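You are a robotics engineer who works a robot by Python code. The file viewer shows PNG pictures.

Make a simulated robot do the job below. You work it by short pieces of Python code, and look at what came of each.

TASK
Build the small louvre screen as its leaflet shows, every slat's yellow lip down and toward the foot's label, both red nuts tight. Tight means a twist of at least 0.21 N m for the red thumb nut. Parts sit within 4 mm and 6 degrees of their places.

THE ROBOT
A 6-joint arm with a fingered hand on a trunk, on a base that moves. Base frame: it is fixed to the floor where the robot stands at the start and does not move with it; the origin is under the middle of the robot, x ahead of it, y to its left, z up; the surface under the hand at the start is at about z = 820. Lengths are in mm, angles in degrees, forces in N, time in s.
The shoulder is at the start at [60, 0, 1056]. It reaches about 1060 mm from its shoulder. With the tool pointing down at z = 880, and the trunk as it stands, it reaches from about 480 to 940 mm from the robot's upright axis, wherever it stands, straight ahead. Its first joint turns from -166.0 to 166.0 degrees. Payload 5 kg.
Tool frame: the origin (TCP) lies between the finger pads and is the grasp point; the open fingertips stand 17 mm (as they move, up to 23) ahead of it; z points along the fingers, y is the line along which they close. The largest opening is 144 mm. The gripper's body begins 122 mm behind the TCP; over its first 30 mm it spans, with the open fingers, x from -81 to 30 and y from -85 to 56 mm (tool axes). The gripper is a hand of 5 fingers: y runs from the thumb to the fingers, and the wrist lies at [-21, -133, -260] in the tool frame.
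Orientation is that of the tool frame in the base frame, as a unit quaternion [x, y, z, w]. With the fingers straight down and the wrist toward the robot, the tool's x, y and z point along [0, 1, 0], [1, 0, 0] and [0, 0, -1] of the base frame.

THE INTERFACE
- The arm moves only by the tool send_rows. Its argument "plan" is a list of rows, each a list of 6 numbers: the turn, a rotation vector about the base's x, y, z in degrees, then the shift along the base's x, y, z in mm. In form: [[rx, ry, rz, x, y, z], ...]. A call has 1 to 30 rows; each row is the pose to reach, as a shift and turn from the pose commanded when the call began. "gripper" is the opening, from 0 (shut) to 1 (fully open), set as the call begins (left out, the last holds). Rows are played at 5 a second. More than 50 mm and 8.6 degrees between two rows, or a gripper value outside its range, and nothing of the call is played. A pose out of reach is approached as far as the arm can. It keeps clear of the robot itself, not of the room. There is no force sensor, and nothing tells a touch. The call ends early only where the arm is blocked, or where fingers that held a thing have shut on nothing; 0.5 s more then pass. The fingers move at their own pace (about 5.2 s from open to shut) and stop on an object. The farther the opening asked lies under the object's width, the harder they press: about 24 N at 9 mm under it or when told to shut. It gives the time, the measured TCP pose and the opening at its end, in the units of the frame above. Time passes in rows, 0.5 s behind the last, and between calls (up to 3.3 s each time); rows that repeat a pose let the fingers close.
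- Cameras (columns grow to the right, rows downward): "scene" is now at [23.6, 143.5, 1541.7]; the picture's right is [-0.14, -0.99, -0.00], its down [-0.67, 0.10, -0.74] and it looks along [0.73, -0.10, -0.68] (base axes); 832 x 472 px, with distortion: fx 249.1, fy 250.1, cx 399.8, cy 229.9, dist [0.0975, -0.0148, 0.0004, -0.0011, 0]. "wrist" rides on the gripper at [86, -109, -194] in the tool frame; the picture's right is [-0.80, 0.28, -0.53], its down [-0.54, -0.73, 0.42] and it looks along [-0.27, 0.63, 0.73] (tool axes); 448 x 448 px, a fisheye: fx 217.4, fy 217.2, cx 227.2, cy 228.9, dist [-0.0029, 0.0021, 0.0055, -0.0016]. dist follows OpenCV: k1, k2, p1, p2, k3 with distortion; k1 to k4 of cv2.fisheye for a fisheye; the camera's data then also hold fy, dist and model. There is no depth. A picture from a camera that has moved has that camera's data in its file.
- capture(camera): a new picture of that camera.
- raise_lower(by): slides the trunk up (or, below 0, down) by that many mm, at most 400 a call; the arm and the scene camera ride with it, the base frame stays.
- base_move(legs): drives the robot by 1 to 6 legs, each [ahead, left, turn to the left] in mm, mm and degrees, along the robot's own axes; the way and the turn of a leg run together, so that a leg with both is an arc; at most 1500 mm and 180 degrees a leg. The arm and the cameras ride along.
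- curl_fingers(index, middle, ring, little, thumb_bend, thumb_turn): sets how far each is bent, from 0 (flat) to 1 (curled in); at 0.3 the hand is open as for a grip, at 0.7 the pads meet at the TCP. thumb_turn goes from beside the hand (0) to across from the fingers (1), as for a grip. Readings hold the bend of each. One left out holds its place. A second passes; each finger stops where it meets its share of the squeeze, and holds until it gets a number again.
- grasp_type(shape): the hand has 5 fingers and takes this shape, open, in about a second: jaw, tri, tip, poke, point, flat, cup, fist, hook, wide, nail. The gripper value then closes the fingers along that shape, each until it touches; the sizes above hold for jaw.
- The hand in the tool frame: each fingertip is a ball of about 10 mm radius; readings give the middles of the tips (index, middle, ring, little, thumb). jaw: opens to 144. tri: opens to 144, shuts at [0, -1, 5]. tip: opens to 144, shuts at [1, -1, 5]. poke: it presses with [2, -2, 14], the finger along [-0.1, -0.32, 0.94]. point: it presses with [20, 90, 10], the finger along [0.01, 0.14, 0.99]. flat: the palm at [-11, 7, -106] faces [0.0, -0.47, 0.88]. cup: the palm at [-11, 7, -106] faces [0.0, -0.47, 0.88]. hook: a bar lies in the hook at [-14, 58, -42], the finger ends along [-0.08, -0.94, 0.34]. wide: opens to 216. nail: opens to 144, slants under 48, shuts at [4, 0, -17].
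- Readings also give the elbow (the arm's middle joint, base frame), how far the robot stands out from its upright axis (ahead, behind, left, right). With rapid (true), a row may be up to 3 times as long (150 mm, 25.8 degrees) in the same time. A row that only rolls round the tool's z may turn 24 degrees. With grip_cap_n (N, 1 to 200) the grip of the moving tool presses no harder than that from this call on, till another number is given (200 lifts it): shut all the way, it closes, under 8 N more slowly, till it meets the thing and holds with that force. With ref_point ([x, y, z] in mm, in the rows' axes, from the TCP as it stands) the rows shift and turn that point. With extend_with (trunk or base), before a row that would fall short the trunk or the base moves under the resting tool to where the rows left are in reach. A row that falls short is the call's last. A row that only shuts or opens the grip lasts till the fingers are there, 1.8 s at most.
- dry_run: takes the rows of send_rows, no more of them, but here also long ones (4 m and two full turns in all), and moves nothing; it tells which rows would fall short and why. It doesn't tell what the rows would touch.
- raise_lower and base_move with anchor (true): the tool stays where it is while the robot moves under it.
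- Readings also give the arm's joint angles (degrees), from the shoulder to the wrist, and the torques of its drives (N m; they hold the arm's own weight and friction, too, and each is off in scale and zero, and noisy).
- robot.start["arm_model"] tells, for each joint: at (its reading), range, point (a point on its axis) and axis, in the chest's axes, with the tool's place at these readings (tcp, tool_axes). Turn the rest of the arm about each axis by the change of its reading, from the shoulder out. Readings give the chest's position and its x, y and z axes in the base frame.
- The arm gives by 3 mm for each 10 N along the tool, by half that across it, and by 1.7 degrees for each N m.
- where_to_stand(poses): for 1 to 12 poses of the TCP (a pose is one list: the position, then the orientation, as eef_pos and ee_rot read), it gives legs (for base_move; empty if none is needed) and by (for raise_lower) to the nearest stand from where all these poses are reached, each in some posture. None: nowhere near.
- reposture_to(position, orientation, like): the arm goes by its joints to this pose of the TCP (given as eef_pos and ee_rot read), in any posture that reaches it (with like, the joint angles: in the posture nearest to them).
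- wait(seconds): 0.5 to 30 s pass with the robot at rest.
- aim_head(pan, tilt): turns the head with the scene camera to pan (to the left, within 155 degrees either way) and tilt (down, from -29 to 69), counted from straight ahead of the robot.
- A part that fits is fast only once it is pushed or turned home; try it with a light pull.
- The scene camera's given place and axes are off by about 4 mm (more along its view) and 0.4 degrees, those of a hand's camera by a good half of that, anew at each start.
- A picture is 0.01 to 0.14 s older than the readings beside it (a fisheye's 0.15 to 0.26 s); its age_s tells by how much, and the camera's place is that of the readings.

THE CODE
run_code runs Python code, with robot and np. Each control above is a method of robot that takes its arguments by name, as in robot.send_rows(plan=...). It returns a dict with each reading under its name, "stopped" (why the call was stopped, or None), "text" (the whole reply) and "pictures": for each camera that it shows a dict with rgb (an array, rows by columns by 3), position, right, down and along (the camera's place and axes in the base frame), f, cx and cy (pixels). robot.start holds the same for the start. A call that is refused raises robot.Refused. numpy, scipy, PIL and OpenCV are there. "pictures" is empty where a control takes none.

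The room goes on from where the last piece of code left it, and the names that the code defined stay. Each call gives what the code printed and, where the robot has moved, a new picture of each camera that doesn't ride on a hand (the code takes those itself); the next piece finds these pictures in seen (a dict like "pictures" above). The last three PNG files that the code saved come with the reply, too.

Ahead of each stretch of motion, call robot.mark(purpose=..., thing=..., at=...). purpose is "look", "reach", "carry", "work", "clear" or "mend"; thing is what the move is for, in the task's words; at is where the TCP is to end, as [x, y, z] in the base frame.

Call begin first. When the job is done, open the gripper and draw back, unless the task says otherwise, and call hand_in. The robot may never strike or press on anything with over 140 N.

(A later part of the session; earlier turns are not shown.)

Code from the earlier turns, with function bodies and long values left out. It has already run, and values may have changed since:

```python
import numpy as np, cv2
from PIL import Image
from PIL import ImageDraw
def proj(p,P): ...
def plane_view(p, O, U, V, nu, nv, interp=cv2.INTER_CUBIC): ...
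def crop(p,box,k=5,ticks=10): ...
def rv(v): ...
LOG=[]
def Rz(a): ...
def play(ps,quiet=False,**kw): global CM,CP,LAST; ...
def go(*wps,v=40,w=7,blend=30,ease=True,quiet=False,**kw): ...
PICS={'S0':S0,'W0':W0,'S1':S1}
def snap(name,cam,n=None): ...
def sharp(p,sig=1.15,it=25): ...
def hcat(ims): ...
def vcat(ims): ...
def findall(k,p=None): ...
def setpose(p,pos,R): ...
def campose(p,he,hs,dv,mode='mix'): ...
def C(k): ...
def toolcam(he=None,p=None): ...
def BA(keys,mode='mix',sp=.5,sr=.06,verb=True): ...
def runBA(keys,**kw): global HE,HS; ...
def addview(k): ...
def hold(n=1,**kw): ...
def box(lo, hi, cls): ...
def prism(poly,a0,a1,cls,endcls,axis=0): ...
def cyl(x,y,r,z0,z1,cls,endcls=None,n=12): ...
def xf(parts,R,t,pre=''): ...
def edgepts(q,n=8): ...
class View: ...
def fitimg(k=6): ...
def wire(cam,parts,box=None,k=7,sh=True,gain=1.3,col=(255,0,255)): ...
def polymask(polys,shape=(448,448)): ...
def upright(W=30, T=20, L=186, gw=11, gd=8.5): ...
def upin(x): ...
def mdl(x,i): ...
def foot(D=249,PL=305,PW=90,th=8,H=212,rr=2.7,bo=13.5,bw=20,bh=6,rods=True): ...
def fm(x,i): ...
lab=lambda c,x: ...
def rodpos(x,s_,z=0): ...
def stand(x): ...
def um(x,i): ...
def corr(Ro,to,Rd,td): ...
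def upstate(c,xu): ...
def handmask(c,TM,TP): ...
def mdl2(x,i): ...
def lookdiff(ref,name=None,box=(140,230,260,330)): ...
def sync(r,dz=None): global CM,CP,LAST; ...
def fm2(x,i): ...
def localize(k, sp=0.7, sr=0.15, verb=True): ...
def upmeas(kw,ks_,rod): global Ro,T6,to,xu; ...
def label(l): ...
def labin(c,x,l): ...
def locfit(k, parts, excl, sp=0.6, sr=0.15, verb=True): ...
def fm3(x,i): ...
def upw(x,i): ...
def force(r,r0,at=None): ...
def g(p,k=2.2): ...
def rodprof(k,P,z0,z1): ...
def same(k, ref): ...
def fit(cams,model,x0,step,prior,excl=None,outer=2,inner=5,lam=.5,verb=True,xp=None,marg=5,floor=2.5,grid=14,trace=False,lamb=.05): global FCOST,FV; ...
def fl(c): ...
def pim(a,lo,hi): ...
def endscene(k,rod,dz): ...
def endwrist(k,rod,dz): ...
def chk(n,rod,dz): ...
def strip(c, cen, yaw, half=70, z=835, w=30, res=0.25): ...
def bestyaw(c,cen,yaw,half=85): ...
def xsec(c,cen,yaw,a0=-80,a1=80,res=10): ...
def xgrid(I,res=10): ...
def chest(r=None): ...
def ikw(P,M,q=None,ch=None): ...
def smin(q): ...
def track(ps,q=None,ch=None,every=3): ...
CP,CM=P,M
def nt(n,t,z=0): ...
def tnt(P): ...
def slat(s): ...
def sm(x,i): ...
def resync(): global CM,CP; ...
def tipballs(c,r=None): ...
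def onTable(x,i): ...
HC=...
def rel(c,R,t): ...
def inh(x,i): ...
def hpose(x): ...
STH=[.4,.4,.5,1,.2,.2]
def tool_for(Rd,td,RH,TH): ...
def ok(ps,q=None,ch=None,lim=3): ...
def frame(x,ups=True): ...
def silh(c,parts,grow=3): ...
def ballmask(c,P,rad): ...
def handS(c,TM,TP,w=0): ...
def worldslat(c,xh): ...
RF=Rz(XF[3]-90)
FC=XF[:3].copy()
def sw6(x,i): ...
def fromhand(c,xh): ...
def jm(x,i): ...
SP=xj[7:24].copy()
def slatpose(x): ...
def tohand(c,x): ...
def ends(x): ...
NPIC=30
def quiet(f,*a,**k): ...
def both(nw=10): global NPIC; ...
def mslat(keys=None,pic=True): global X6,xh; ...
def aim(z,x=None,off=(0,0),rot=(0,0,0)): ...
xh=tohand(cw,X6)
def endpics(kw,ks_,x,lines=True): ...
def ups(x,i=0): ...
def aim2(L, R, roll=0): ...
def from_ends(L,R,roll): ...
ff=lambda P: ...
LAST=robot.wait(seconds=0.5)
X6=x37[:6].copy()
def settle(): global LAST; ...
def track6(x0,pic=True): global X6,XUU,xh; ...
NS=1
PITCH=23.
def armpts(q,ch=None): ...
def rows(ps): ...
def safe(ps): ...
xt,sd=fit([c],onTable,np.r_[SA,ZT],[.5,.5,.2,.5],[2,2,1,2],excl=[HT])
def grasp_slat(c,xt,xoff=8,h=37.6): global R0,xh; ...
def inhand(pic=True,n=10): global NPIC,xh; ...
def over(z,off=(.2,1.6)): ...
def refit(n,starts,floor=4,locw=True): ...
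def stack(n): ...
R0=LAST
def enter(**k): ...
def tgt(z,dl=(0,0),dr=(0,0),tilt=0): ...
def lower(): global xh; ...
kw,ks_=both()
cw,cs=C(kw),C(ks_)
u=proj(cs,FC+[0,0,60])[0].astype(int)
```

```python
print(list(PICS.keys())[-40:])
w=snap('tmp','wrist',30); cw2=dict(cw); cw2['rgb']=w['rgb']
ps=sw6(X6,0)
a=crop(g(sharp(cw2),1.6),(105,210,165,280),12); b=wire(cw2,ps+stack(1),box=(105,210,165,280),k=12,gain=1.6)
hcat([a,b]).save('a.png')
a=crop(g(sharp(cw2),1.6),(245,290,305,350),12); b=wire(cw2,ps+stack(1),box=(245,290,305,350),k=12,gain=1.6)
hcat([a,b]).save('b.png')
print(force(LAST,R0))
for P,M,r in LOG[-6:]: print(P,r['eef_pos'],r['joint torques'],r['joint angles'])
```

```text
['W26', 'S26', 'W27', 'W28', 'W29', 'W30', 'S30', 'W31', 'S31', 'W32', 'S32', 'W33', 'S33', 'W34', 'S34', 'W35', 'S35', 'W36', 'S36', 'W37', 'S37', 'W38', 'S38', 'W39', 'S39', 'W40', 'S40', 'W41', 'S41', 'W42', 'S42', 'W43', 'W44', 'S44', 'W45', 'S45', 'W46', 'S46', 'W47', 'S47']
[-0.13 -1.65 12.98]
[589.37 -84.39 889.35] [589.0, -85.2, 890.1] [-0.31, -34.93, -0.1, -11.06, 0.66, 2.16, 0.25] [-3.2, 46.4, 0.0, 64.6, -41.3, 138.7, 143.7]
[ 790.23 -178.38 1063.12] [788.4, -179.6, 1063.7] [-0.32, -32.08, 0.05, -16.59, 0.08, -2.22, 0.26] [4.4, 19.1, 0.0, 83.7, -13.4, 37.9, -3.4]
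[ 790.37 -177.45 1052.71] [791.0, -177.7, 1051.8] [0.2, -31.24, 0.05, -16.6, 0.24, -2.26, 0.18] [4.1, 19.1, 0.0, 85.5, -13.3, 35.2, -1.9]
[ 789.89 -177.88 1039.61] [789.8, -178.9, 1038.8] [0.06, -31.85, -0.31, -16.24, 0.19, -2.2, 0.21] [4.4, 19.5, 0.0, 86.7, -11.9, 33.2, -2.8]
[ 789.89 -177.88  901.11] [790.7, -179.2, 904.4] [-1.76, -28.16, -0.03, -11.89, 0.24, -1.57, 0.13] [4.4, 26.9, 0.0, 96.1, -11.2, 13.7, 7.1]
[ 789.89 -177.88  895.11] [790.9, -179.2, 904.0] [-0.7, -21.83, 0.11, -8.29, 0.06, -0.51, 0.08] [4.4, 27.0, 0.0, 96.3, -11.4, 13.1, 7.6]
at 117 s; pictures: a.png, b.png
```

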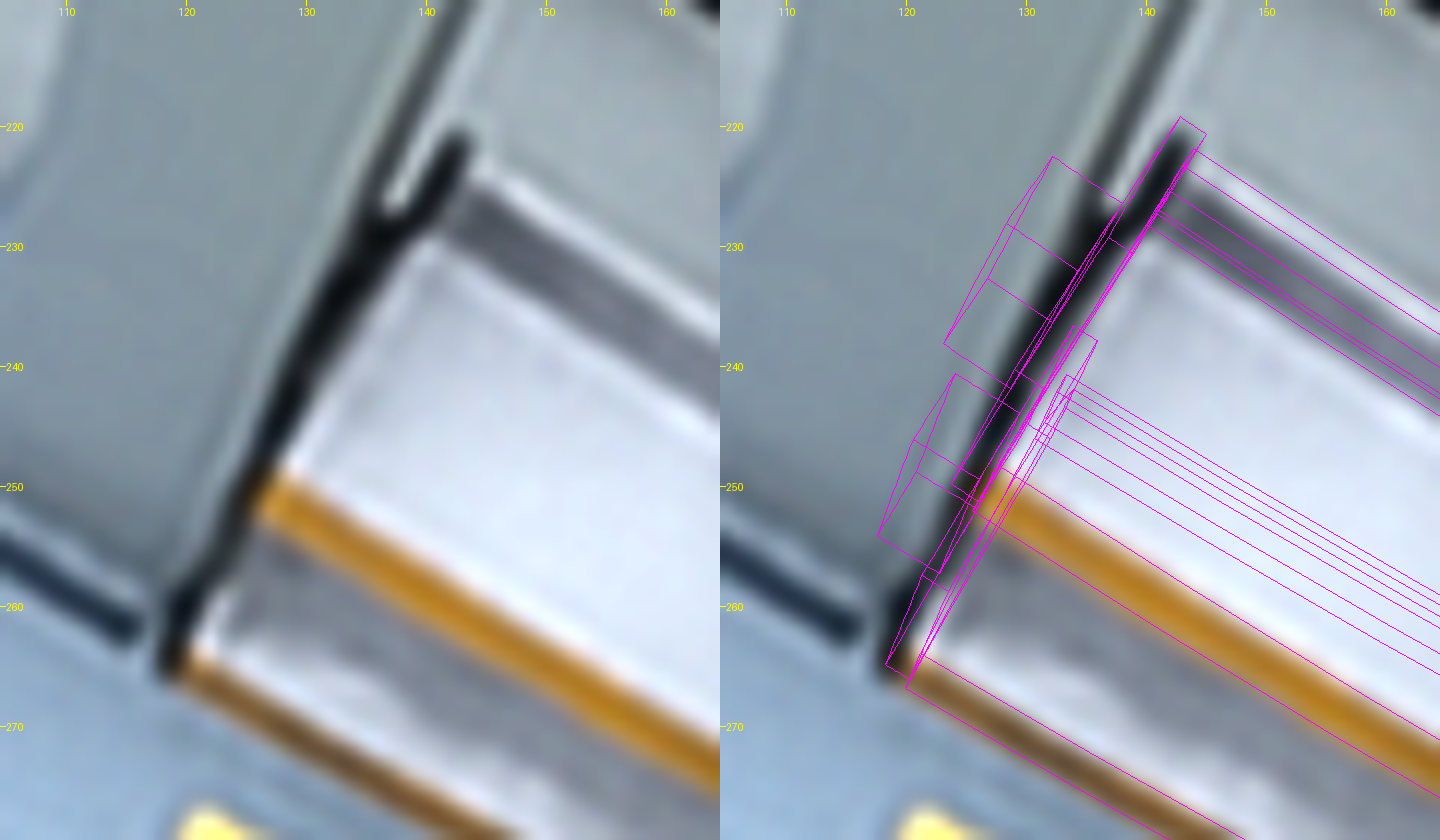

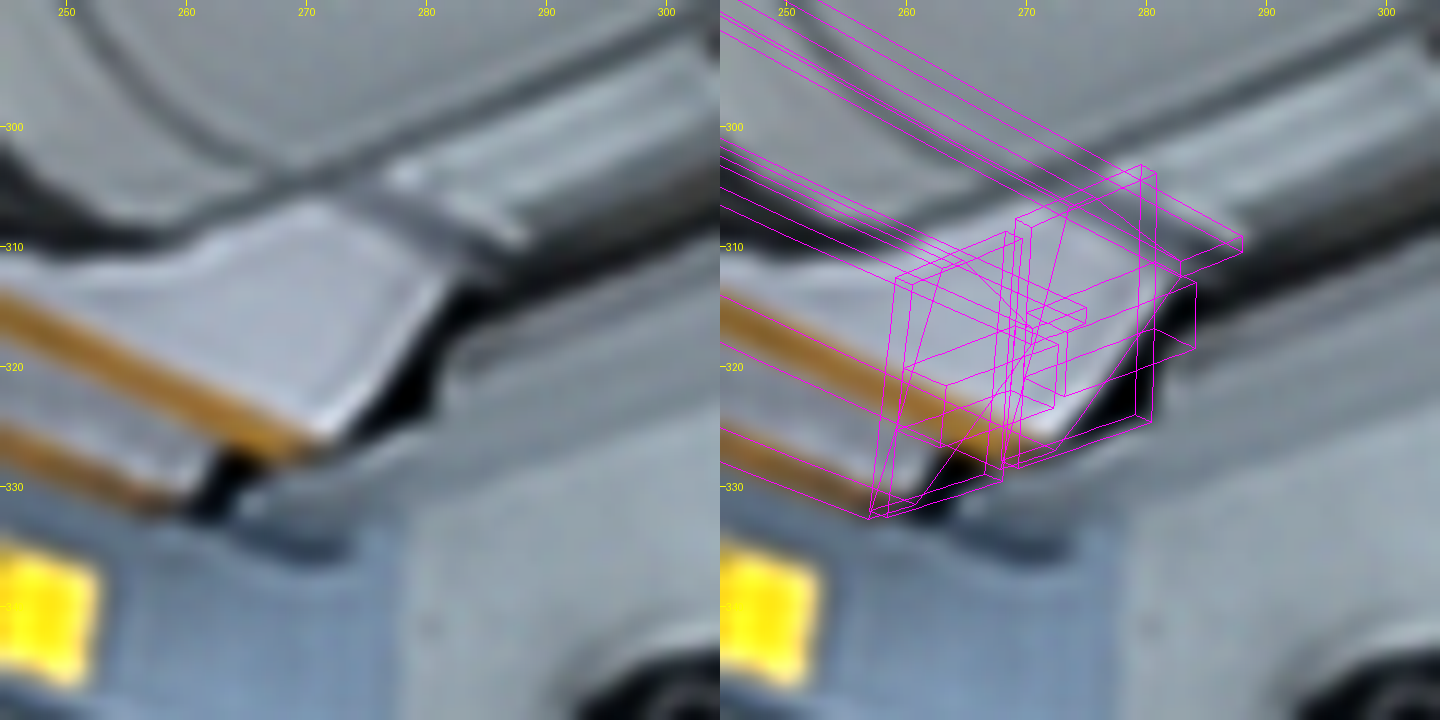

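```python
EX=RF[:,0]; print(EX)
robot.mark(purpose='mend',thing='slat',at=[790,-177,897])
P0=CP.copy()
r=play([(P0+[0,0,5],CM),(P0+[0,0,9.5]-EX*.5,CM),(P0+[0,0,10]-EX*1.5,CM),(P0+[0,0,10]-EX*2.5,CM)]); settle(); print(force(LAST,R0),LAST['eef_pos'])
k2=both(); x=refit(NPIC,[from_ends((-.5,1.8,zl),(-.5,1.3,zr),-1) for zl,zr in((-146,-156),(-146,-151),(-150,-150),(-154,-148))])
cw,cs=C(k2[0]),C(k2[1])
crop(g(sharp(cw),1.5),(90,190,310,350),5).save('a.png')
```

```text
[-0.1 -1.  -0. ]
t 117.9 stop None pos [ 790.6 -178.4  905.4] dP [ 0.46 -3.01  0.29] dR [-0.01 -0.02 -0.26] w 0.0 q [4.3, 26.7, 0.0, 96.2, -11.9, 14.0, 7.6] tq [-2.92, -32.97, 0.09, -14.45, 0.52, -2.01, 0.41] chest [1.5, -139.8, 1035.6]
[ 1.13 -4.79  0.64] [790.4, -178.0, 905.6]
48 [  -1.05    2.34 -146.81] [  -1.28    2.05 -157.08] roll -1.2 ups [-0.53 -0.09  0.48 -1.17 -0.07 -0.48] cost 4041 dv [ 0.15 -1.99 -1.04  0.13  0.16 -0.13]
48 [  -1.07    1.98 -146.24] [  -1.33    2.12 -157.1 ] roll -1.1 ups [-0.53 -0.09  0.55 -1.14 -0.09 -0.55] cost 3914 dv [ 0.15 -1.99 -1.04  0.13  0.16 -0.13]
48 [  -1.03    2.33 -146.9 ] [  -1.25    2.08 -157.02] roll -1.2 ups [-0.52 -0.06  0.46 -1.15 -0.07 -0.49] cost 3929 dv [ 0.15 -1.99 -1.04  0.13  0.16 -0.13]
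48 [  -1.04    1.96 -146.06] [  -1.31    2.27 -157.13] roll -0.8 ups [-0.5  -0.04  0.47 -1.16 -0.09 -0.53] cost 3935 dv [ 0.15 -1.99 -1.04  0.13  0.16 -0.13]
at 118 s; pictures: scene, a.png
```

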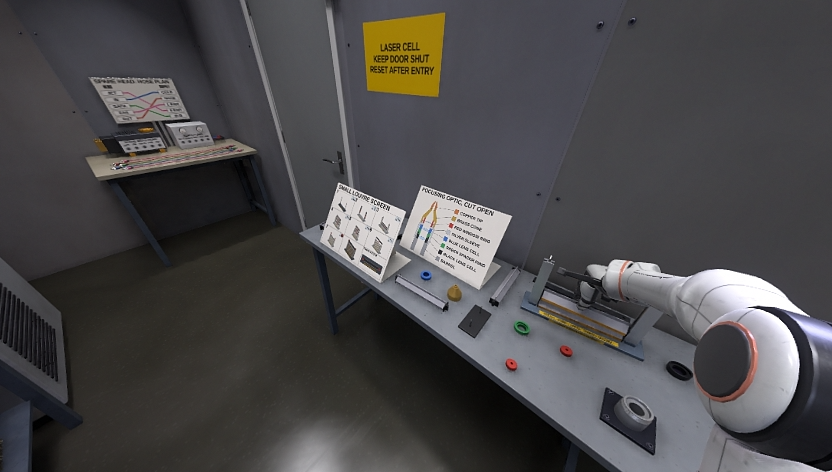

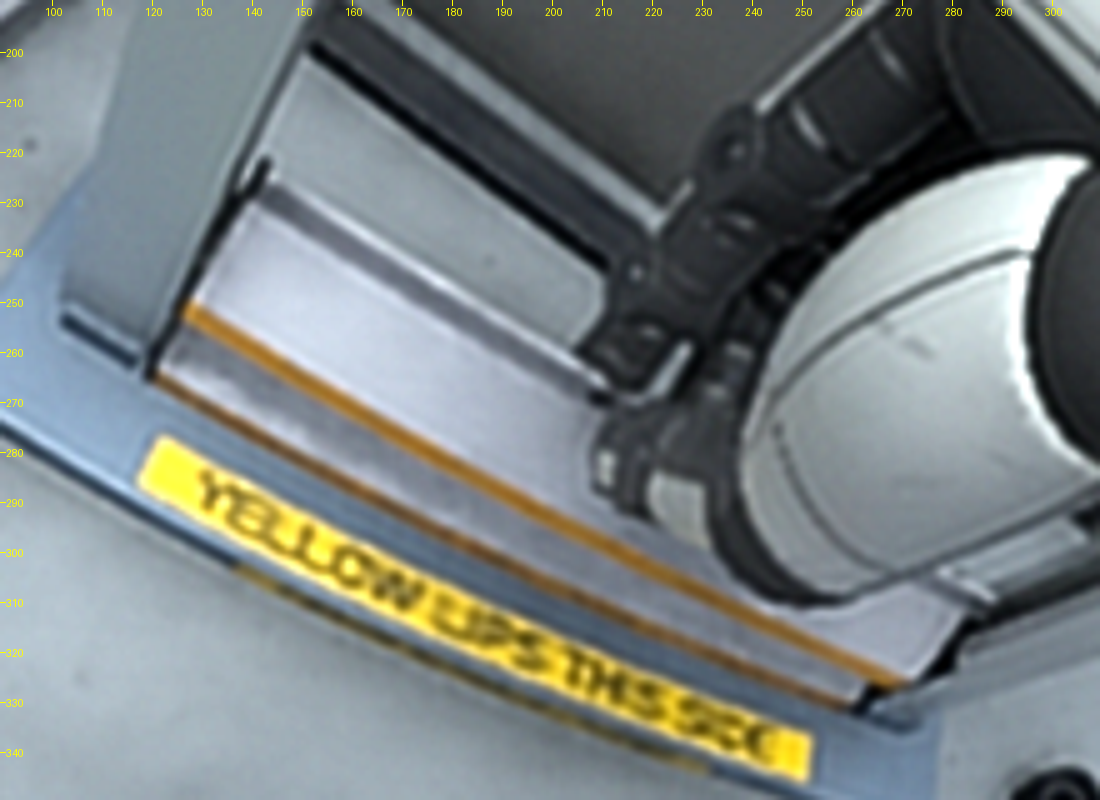

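```python
X6=x[:6].copy(); Ro,to=slatpose(X6); piv=to+Ro@[110,0,0]; P0,M0=CP.copy(),CM.copy()
def tipd(a,dx=0,dz=0):
    R=rv(RF[:,1]*-a); return piv+R@(P0-piv)+EX*dx+[0,0,dz],R@M0
print(tipd(2.7)[0]-P0)
r=play([tipd(.7,.4),tipd(1.4,.8),tipd(2.1,1),tipd(2.7,1.2)]); settle(); print(force(LAST,R0),LAST['eef_pos'])
k2=both(); x=refit(NPIC,[from_ends((-.5,1.8,zl),(-.5,1.3,zr),-1) for zl,zr in((-147,-158),(-152,-158),(-157,-158))])
cw,cs=C(k2[0]),C(k2[1])
crop(g(sharp(cw),1.5),(90,190,310,350),5).save('a.png')
```

```text
[ 0.19  1.93 -5.67]
t 119.6 stop None pos [ 789.9 -176.   902.5] dP [-0.31 -1.35  3.06] dR [-0.09 -0.28 -0.21] w 0.0 q [3.1, 26.8, 0.0, 96.3, -25.2, 14.3, 19.4] tq [-5.38, -26.15, -0.05, -11.13, 0.78, -1.31, 0.47] chest [0.6, -139.4, 1035.6]
[ 0.88 -7.59  7.33] [789.9, -176.0, 902.5]
49 [  -1.11    2.33 -146.69] [  -1.41    1.86 -158.37] roll -1.8 ups [-0.52 -0.1  -0.46 -1.36 -0.6  -1.63] cost 4505 dv [ 0.   -1.32 -0.01  0.05  0.1  -0.25]
49 [  -1.11    2.13 -146.42] [  -1.43    1.93 -158.51] roll -1.8 ups [-0.46 -0.09 -0.48 -1.41 -0.63 -1.58] cost 4538 dv [ 0.   -1.32 -0.01  0.05  0.1  -0.25]
49 [  -1.13    2.02 -146.06] [  -1.47    1.98 -158.43] roll -1.6 ups [-0.49 -0.09 -0.42 -1.38 -0.6  -1.6 ] cost 4564 dv [ 0.   -1.32 -0.01  0.05  0.1  -0.25]
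at 120 s; pictures: scene, a.png
```

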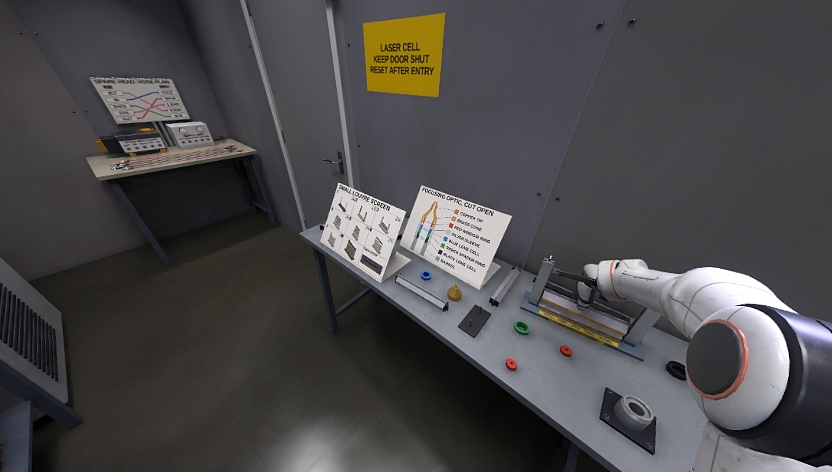

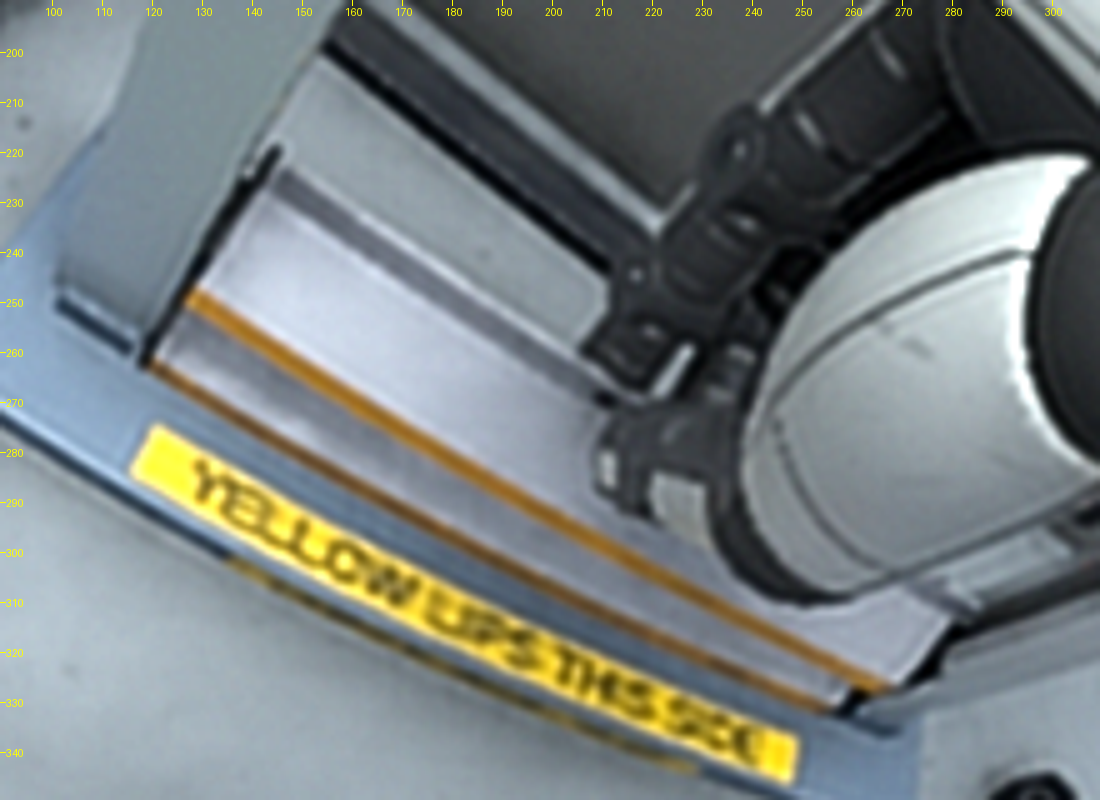

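```python
Lc=nt(570,807,950)
for k,p in PICS.items():
    try:
        u=proj(p,Lc)[0]; d=np.linalg.norm(np.array(p['position'])-Lc); H,W=p['rgb'].shape[:2]
        if 0<u[0]<W and 0<u[1]<H: print(k,u.round(),round(d),np.round(p['position']))
    except Exception as e: print(k,e)
```

```text
S0 [223. 229.] 1062 [  24.  144. 1542.]
W0 [16. 39.] 1015 [ 306. -213. 1266.]
S1 [119. 369.] 1084 [  28.  124. 1570.]
S2 [119. 369.] 1083 [  29.  125. 1570.]
S3 [119. 369.] 1083 [  29.  126. 1570.]
S5 [119. 369.] 1083 [  29.  126. 1570.]
S6 [388. 241.] 1046 [  22.  199. 1556.]
S7 [388. 241.] 1046 [  22.  199. 1556.]
S8 [388. 240.] 1046 [  22.  199. 1556.]
S9 [388. 241.] 1047 [  21.  199. 1556.]
S11 [388. 241.] 1047 [  21.  199. 1556.]
S14 [388. 259.] 1108 [  22.  197. 1656.]
S16 [388. 259.] 1109 [  21.  198. 1656.]
S17 [388. 259.] 1109 [  21.  198. 1656.]
S18 [388. 259.] 1109 [  21.  198. 1656.]
S19 [388. 259.] 1109 [  21.  198. 1656.]
S20 [388. 259.] 1109 [  21.  198. 1656.]
S21 [388. 259.] 1109 [  21.  198. 1656.]
S24 [388. 259.] 1109 [  21.  198. 1656.]
W25 [284.  96.] 1187 [ 452. -492. 1118.]
S25 [388. 259.] 1109 [  22.  196. 1656.]
W26 [299.  99.] 1196 [ 450. -508. 1068.]
S26 [360. 228.] 1104 [  21.   58. 1537.]
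W27 [302.  96.] 1194 [ 451. -508. 1048.]
W28 [302.  96.] 1194 [ 451. -508. 1048.]
W29 [299. 100.] 1196 [ 450. -507. 1076.]
S30 [360. 228.] 1102 [  22.   59. 1536.]
S31 [360. 228.] 1102 [  22.   59. 1536.]
S32 [360. 228.] 1103 [  21.   59. 1536.]
S33 [360. 228.] 1103 [  21.   59. 1536.]
S34 [360. 228.] 1102 [  22.   59. 1536.]
S35 [360. 228.] 1102 [  22.   59. 1536.]
S36 [360. 228.] 1103 [  21.   59. 1536.]
S37 [360. 228.] 1102 [  22.   59. 1536.]
S38 [360. 228.] 1102 [  22.   59. 1536.]
S39 [360. 228.] 1102 [  22.   59. 1536.]
S40 [360. 228.] 1102 [  22.   59. 1536.]
S41 [360. 228.] 1102 [  22.   59. 1536.]
W42 [425. 360.] 854 [ 689. -199. 1071.]
S42 [360. 228.] 1102 [  22.   60. 1536.]
W43 [424. 359.] 853 [ 685. -197. 1076.]
S44 [360. 228.] 1102 [  22.   59. 1536.]
S45 [360. 228.] 1102 [  22.   59. 1536.]
S46 [360. 228.] 1102 [  22.   59. 1536.]
S47 [361. 228.] 1104 [  20.   59. 1536.]
S48 [360. 228.] 1102 [  22.   59. 1536.]
S49 [360. 228.] 1102 [  22.   59. 1536.]
at 120 s; pictures: none, as the robot has not moved
```

```python
O=nt(640,1030,1090); U=(nt(640,590,1090)-O)/1100; V=(nt(495,1030,818)-O)/780
ks=[k for k in PICS if k.startswith('S') and k[1:].isdigit()]
ims={k:plane_view(PICS[k],O,U,V,1100,780).astype(np.float32) for k in ks}
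ref=ims['S6']; gr=lambda a:cv2.GaussianBlur(cv2.cvtColor(a,cv2.COLOR_RGB2GRAY),(0,0),3)
Hs={}
for k in ks:
    Hm=np.eye(3,dtype=np.float32)
    try:
        s=4; a=cv2.resize(gr(ref),None,fx=1/s,fy=1/s,interpolation=cv2.INTER_AREA); b=cv2.resize(gr(ims[k]),None,fx=1/s,fy=1/s,interpolation=cv2.INTER_AREA)
        cc,Hm=cv2.findTransformECC(a,b,Hm,cv2.MOTION_HOMOGRAPHY,(3,200,1e-6),None,5)
        if cc>.95:
            S=np.array([[s,0,(s-1)/2],[0,s,(s-1)/2],[0,0,1]]); Hs[k]=S@Hm@np.linalg.inv(S)
    except Exception as e: pass
print(len(Hs))
# scatter real pixels into the rectified plane and solve for a sharper picture
import scipy.sparse as sp, scipy.sparse.linalg as spl
from scipy.interpolate import griddata
sc=4; nu,nv=1100//sc,780//sc
ii,jj=np.meshgrid(np.arange(nu)*sc+1.5,np.arange(nv)*sc+1.5); As=[];Ys=[]
for k,Hm in Hs.items():
    q=Hm@np.stack([ii.ravel(),jj.ravel(),np.ones(ii.size)]); q=q[:2]/q[2]
    uv=proj(PICS[k],O+q[0][:,None]*U+q[1][:,None]*V); rr=[];cc=[];vv=[]
    b=np.round(uv).astype(int)
    for dx in(-1,0,1):
        for dy in(-1,0,1):
            px=b+[dx,dy]; w=np.exp(-((px-uv)**2).sum(1)/(2*.5**2)); rr.append(px[:,1]*832+px[:,0]); cc.append(np.arange(len(uv))); vv.append(w)
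    A=sp.csr_matrix((np.concatenate(vv),(np.concatenate(rr),np.concatenate(cc))),shape=(832*472,nu*nv)); sm=np.array(A.sum(1)).ravel(); m=sm>.7*np.median(sm[sm>0])
    wt=.35 if int(k[1:])>=26 else .6
    As.append(sp.diags(wt/sm[m])@A[m]); Y=PICS[k]['rgb'].reshape(-1,3)[m].astype(float); Ys.append(wt*Y*190/np.median(Y,0))
A=sp.vstack(As).tocsr(); Y=np.vstack(Ys)
D=sp.vstack([sp.kron(sp.eye(nv),sp.diags([1,-1],[0,1],shape=(nu-1,nu))),sp.kron(sp.diags([1,-1],[0,1],shape=(nv-1,nv)),sp.eye(nu))])
N=(A.T@A+.01*D.T@D).tocsr(); X=np.stack([spl.cg(N,A.T@Y[:,i],maxiter=400)[0] for i in range(3)],1).reshape(nv,nu,3)
Image.fromarray(np.clip(X*1.15,0,255).astype(np.uint8)).resize((nu*5,nv*5),Image.BICUBIC).save('a.png')
```

```text
19
at 120 s; pictures: a.png
```

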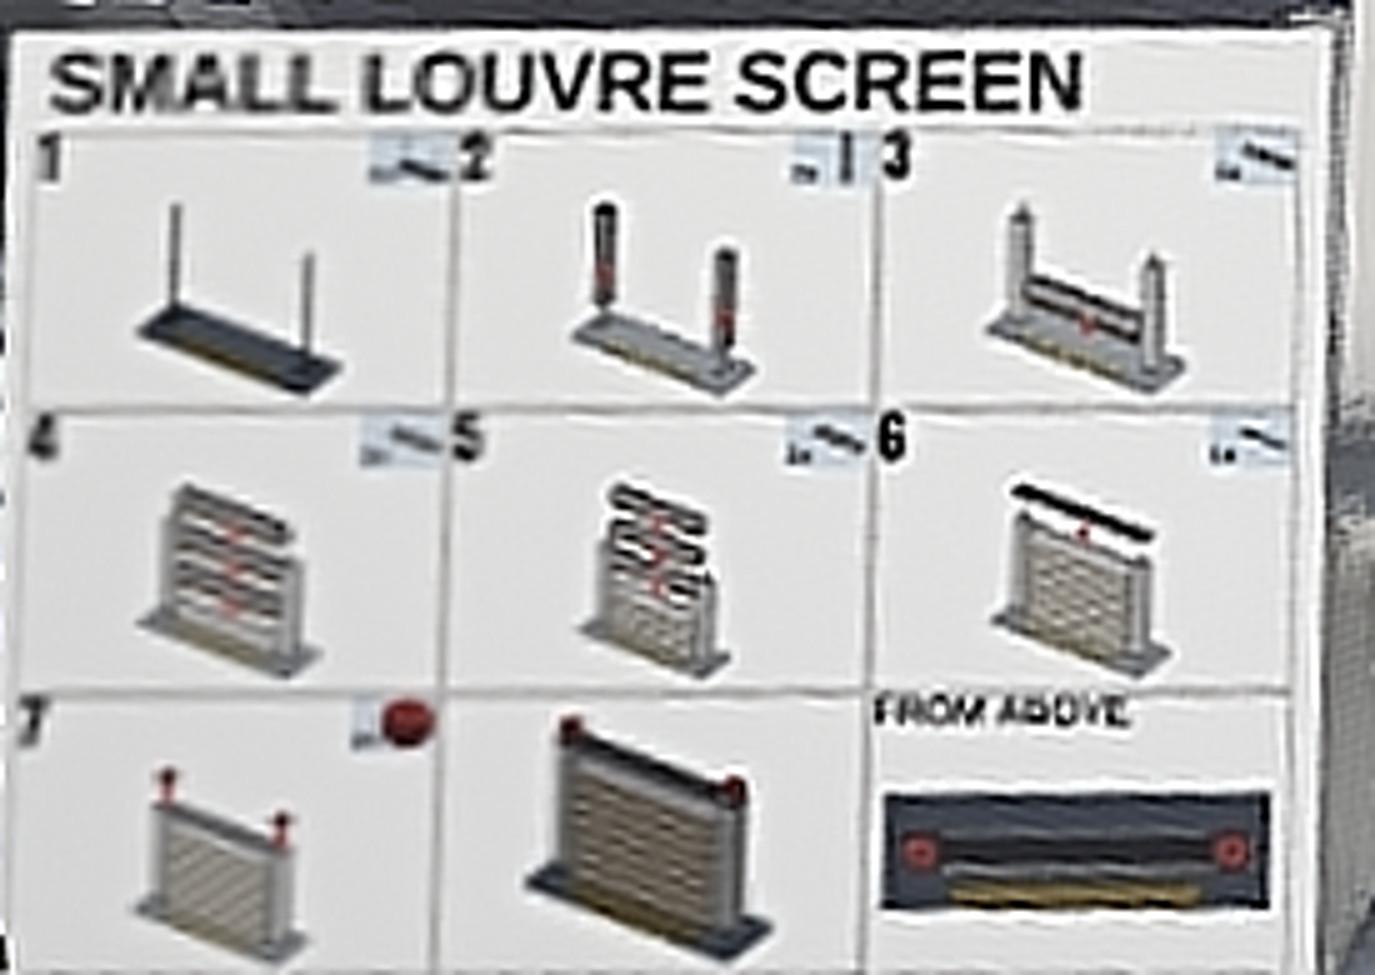

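```python
ims=[]
endsP={'Cnear':np.array([728,57,835.]),'Bright':np.array([650,308,835.])+Rz(-10.65)@[0,-112,0]}
print(xt)
Rs=Rz(xt[2]-90)
endsP['A1']=np.r_[xt[:2],835]+Rs@[112,0,0]; endsP['A2']=np.r_[xt[:2],835]-Rs@[112,0,0]
for n,P in endsP.items():
    L=[]
    for k,p in PICS.items():
        if not(k[0]=='W' and k[1:].isdigit()): continue
        if n[0]=='A' and int(k[1:])>42: continue
        u=proj(C(k),P)[0]; d=np.array(p['position'])-P
        if 15<u[0]<433 and 15<u[1]<433: L.append((round(np.linalg.norm(d)),k,u.round(),d.round()))
    L.sort(key=lambda a:a[0]); print(n,P)
    for l in L[:14]: print('   ',*l)
```

```text
[592.13 -78.13 166.4  821.38]
Cnear [728.  57. 835.]
    351 W42 [282. 389.] [ -39. -256.  236.]
    352 W43 [278. 390.] [ -43. -254.  241.]
    360 W9 [ 94. 306.] [-34. -24. 357.]
    367 W40 [ 30. 284.] [-53. -96. 351.]
    375 W8 [ 95. 307.] [-34. -23. 373.]
    405 W39 [ 32. 291.] [-55. -94. 390.]
    406 W38 [ 29. 290.] [-56. -91. 392.]
    410 W12 [197. 268.] [-149.  144.  354.]
    413 W35 [ 41. 294.] [ -53. -105.  396.]
    413 W36 [ 40. 293.] [ -53. -105.  396.]
    413 W37 [ 40. 293.] [ -54. -105.  396.]
    421 W33 [ 47. 295.] [ -58. -114.  401.]
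    421 W34 [ 42. 295.] [ -55. -110.  402.]
    421 W45 [ 31. 292.] [ -60. -132.  395.]
Bright [629.3  197.93 835.  ]
    357 W12 [109. 297.] [-51.   3. 354.]
    372 W4 [128. 262.] [-117.   20.  353.]
    373 W3 [128. 262.] [-116.   21.  354.]
    402 W11 [107. 302.] [-51.   4. 398.]
    403 W13 [107. 300.] [-50.   4. 399.]
    406 W5 [126. 267.] [-117.   20.  388.]
    420 W2 [126. 266.] [-122.   21.  402.]
    466 W42 [328. 332.] [  60. -397.  236.]
    466 W43 [325. 333.] [  56. -395.  241.]
    498 W1 [ 74. 214.] [-192. -146.  436.]
    595 W7 [ 32. 324.] [  63. -163.  569.]
    638 W6 [ 36. 323.] [  72. -158.  614.]
    678 W0 [ 53. 126.] [-323. -411.  431.]
    759 W27 [269. 126.] [-178. -706.  213.]
A1 [618.47  30.73 835.  ]
    337 W42 [269. 319.] [  71. -230.  236.]
    362 W40 [ 19. 360.] [ 57. -69. 351.]
    365 W9 [ 85. 376.] [ 76.   2. 357.]
    381 W8 [ 86. 374.] [ 76.   3. 373.]
    395 W12 [202. 328.] [-40. 170. 354.]
    399 W39 [ 23. 359.] [ 55. -68. 390.]
    401 W38 [ 20. 358.] [ 54. -64. 392.]
    407 W35 [ 32. 360.] [ 56. -79. 396.]
    407 W36 [ 31. 359.] [ 56. -79. 396.]
    408 W37 [ 32. 359.] [ 56. -79. 396.]
    413 W4 [214. 294.] [-106.  187.  353.]
    414 W3 [214. 294.] [-105.  188.  354.]
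    414 W33 [ 37. 359.] [ 51. -88. 401.]
    414 W34 [ 34. 360.] [ 54. -83. 402.]
A2 [ 565.79 -186.99  835.  ]
    267 W42 [132. 241.] [123. -12. 236.]
    378 W23 [ 61. 382.] [111. -27. 360.]
    392 W22 [ 63. 379.] [110. -26. 376.]
    402 W27 [242. 182.] [-115. -321.  213.]
    402 W28 [241. 182.] [-115. -321.  213.]
    413 W26 [235. 188.] [-116. -321.  233.]
    417 W29 [233. 191.] [-116. -320.  241.]
    431 W39 [144. 428.] [108. 150. 390.]
    432 W25 [212. 200.] [-114. -306.  283.]
    433 W35 [151. 428.] [109. 139. 396.]
    433 W36 [151. 428.] [109. 139. 396.]
    433 W37 [151. 428.] [109. 139. 396.]
    434 W33 [155. 428.] [104. 130. 401.]
    434 W38 [141. 428.] [106. 153. 392.]
at 120 s; pictures: none, as the robot has not moved
```

```python
def endview(k,x,sg,off=110.2,res=9):
    c=g(sharp(C(k)),1.5); Rs=Rz(x[2]-90); O=np.array([x[0],x[1],x[3]])+Rs@[sg*off,-28,45]
    im=Image.fromarray(plane_view(c,O,Rs[:,1]/res,np.array([0,0,-1.])/res,56*res,55*res)); d=ImageDraw.Draw(im)
    for z in(0,10,20,30,40): d.line([0,(45-z)*res,12,(45-z)*res],fill=(255,0,0)); d.text((14,(45-z)*res-5),str(z),fill=(255,0,0))
    d.text((200,2),k,fill=(255,255,0)); return im
vcat([hcat([endview(k,xt,-1) for k in('W27','W26','W25')]),hcat([endview(k,xt,1) for k in('W42','W12','W4')])]).save('a.png')
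ims=[]
for k,P in(('W27',endsP['A2']),('W42',endsP['A2']),('W42',endsP['Cnear']),('W42',endsP['Bright']),('W12',endsP['Bright']),('W9',endsP['A1'])):
    c=C(k); u=proj(c,P)[0].astype(int); ims.append(crop(g(sharp(c),1.5),(u[0]-24,u[1]-24,u[0]+24,u[1]+24),10))
vcat([hcat(ims[:3]),hcat(ims[3:])]).save('b.png')
```

```text
at 120 s; pictures: a.png, b.png
```

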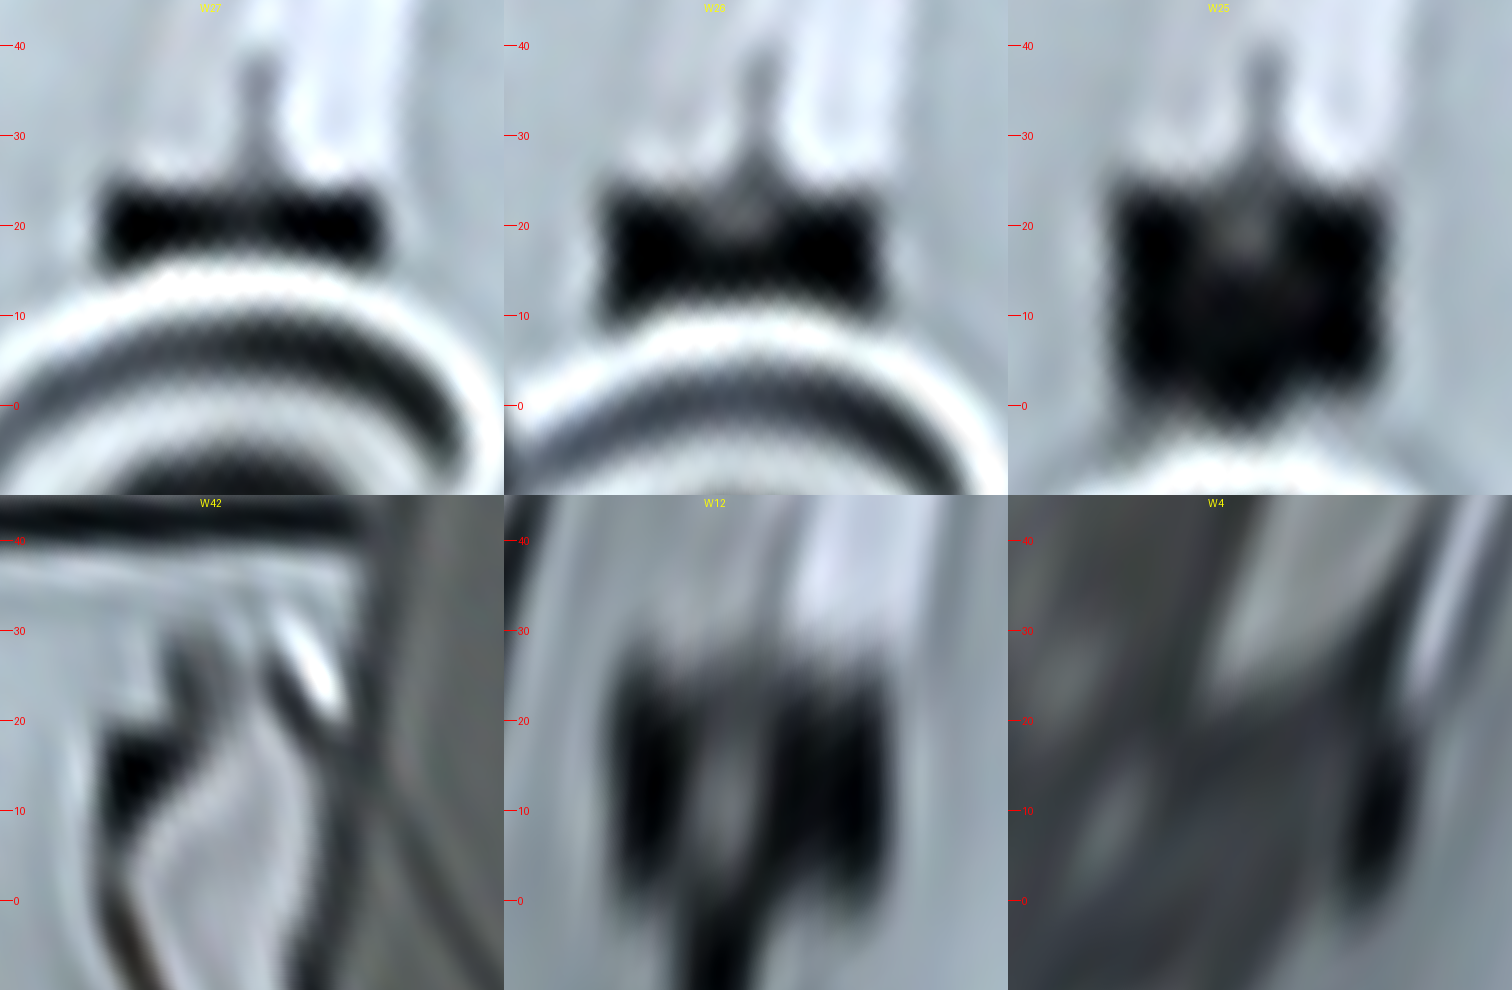

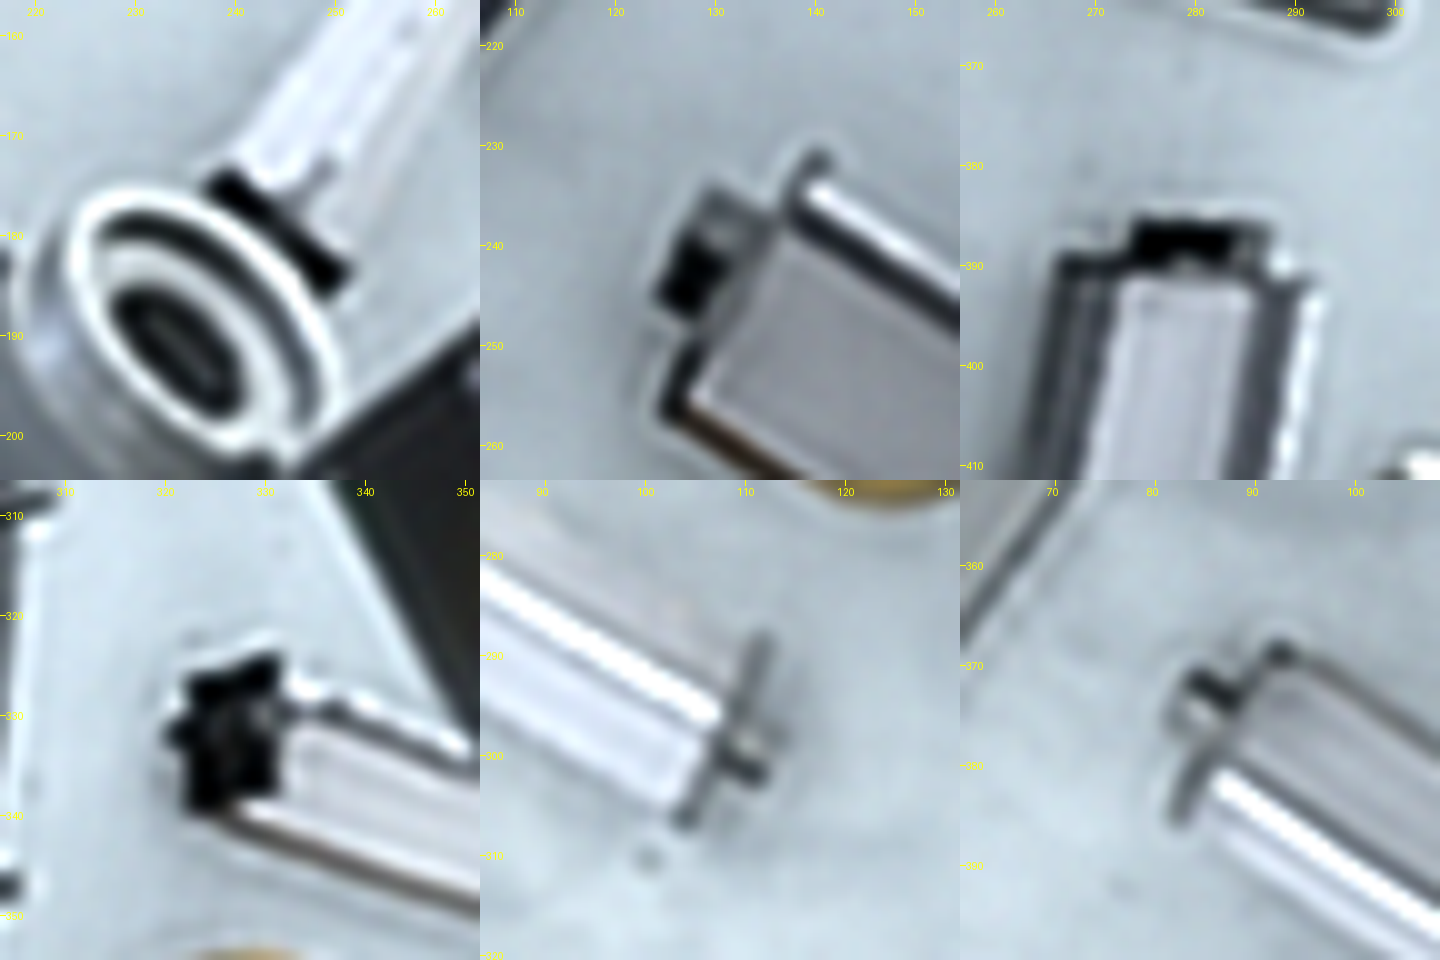

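```python
P0,M0=CP.copy(),CM.copy(); print(P0)
M1=rv(RF[:,1]*-1.0)@M0
r=play([(P0+[0,0,3.5]+EX*1.5,M0),(P0+[0,0,6]+EX*1.8,rv(RF[:,1]*-.3)@M0),(P0+[0,0,7.7]+EX*1.5,rv(RF[:,1]*-.7)@M0),(P0+[0,0,9.2]+EX*1.2,M1)]); settle(); print(force(LAST,R0),LAST['eef_pos'])
k2=both(); x=refit(NPIC,[from_ends((-.5,1.8,zl),(-.5,1.3,zr),-1) for zl,zr in((-146,-150),(-143,-153),(-151,-146))])
cw,cs=C(k2[0]),C(k2[1]); X6=x[:6].copy(); print(tohand(cw,X6))
crop(g(sharp(cw),1.5),(90,190,310,350),5).save('a.png')
```

```text
[ 790.21 -174.65  899.44]
t 121.1 stop None pos [ 789.9 -175.7  908.9] dP [-0.2   0.14  0.26] dR [ 0.25 -0.17 -0.1 ] w 0.0 q [2.6, 26.4, 0.0, 96.1, -28.0, 15.5, 21.3] tq [-0.38, -32.93, -0.12, -15.15, -0.02, -1.94, 0.26] chest [1.1, -139.2, 1036.2]
[ 2.46 -0.41 -1.84] [790.0, -175.7, 909.1]
50 [  -1.16    2.54 -146.15] [  -1.17    1.1  -147.53] roll -0.7 ups [-0.5  -0.11 -0.02 -0.2  -0.83 -1.24] cost 4540 dv [ 0.28 -0.67 -0.32  0.03  0.07 -0.19]
50 [  -1.22    2.31 -145.64] [  -1.23    1.13 -147.49] roll -0.5 ups [-0.5  -0.1  -0.04 -0.21 -0.85 -1.07] cost 4538 dv [ 0.28 -0.67 -0.32  0.03  0.07 -0.19]
50 [  -1.13    2.64 -146.27] [  -1.14    1.1  -147.53] roll -0.7 ups [-0.5  -0.11 -0.   -0.21 -0.81 -1.26] cost 4555 dv [ 0.28 -0.67 -0.32  0.03  0.07 -0.19]
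[-7.75 -3.32 16.89  8.84  3.19 -1.42]
at 122 s; pictures: scene, a.png
```

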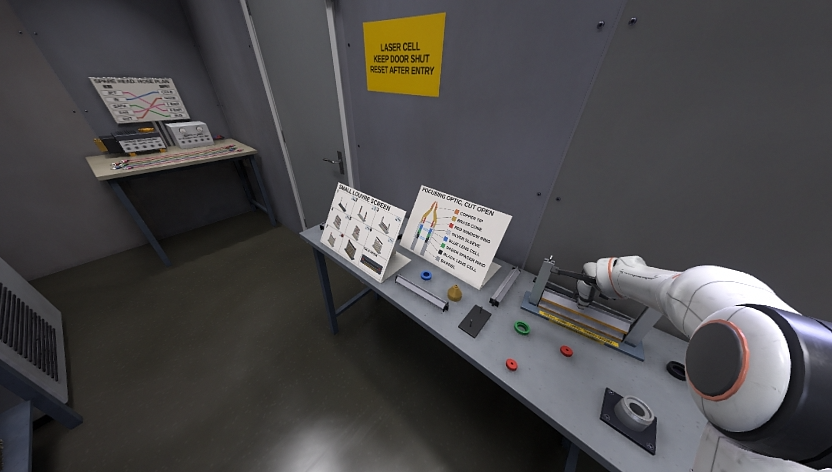

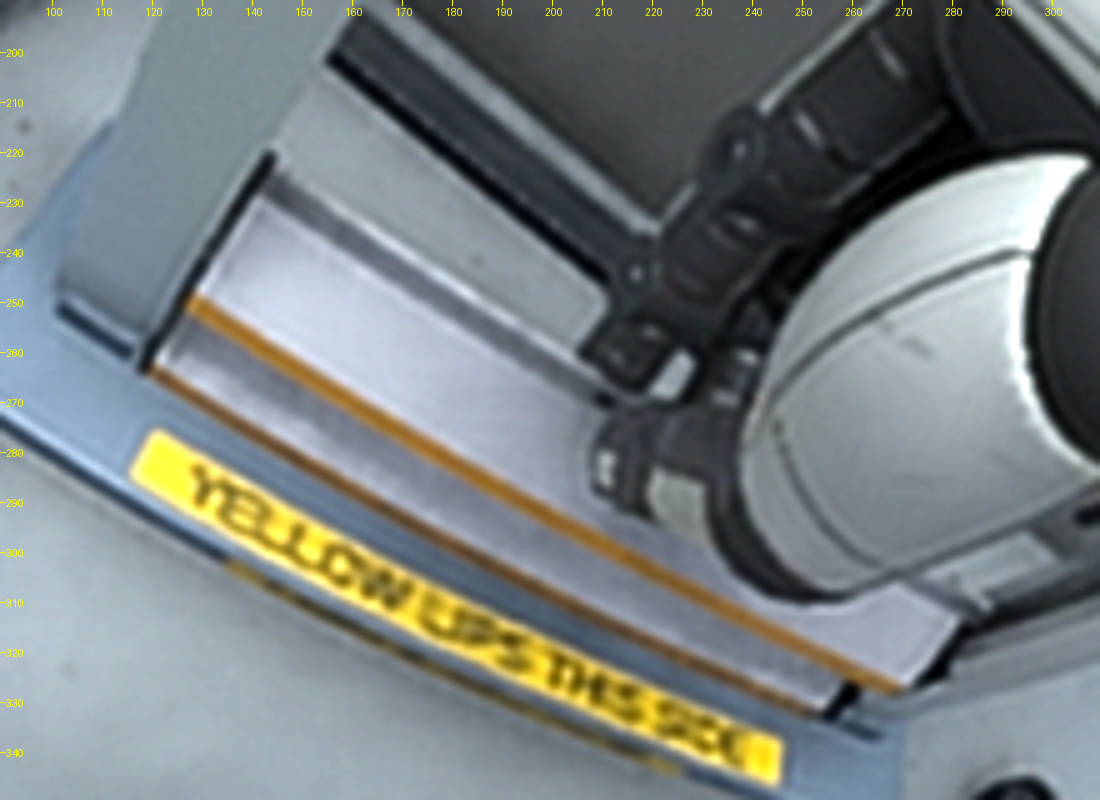

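```python
P0,M0=CP.copy(),CM.copy(); R2=LAST
r=play([(P0+[0,0,-.5]-EX*1,M0),(P0+[0,0,-.7]-EX*2,M0),(P0+[0,0,-1.2]-EX*2.2,M0),(P0+[0,0,-2.5]-EX*2,M0)]); settle(); print(force(LAST,R2),LAST['eef_pos'])
k2=both(); x=refit(NPIC,[from_ends((-1,1.8,zl),(-1,1.3,zr),-1) for zl,zr in((-146,-152),(-151,-147))])
cw,cs=C(k2[0]),C(k2[1]); X6=x[:6].copy(); print(tohand(cw,X6))
crop(g(sharp(cw),1.5),(90,190,310,350),5).save('a.png')
```

```text
t 122.7 stop None pos [ 791.1 -175.6  905.5] dP [ 0.81 -1.75 -0.64] dR [-0.03  0.33 -0.21] w 0.0 q [2.4, 26.6, 0.0, 95.8, -28.9, 16.1, 21.6] tq [-1.51, -31.59, 0.31, -14.22, 0.2, -1.98, 0.43] chest [1.0, -139.5, 1036.3]
[-0.58 -2.6   2.  ] [791.0, -175.5, 905.2]
51 [  -1.48    2.   -148.69] [  -1.48    1.29 -148.57] roll -0.3 ups [-0.41 -0.21 -0.45 -0.46 -0.61 -1.24] cost 4735 dv [-0.27 -1.   -0.25  0.07  0.03 -0.15]
51 [  -1.41    2.21 -149.13] [  -1.42    1.23 -148.6 ] roll -0.5 ups [-0.4  -0.21 -0.45 -0.53 -0.72 -1.34] cost 4786 dv [-0.27 -1.   -0.25  0.07  0.03 -0.15]
[-8.09 -3.06 16.65  8.18  2.99 -1.57]
at 123 s; pictures: scene, a.png
```

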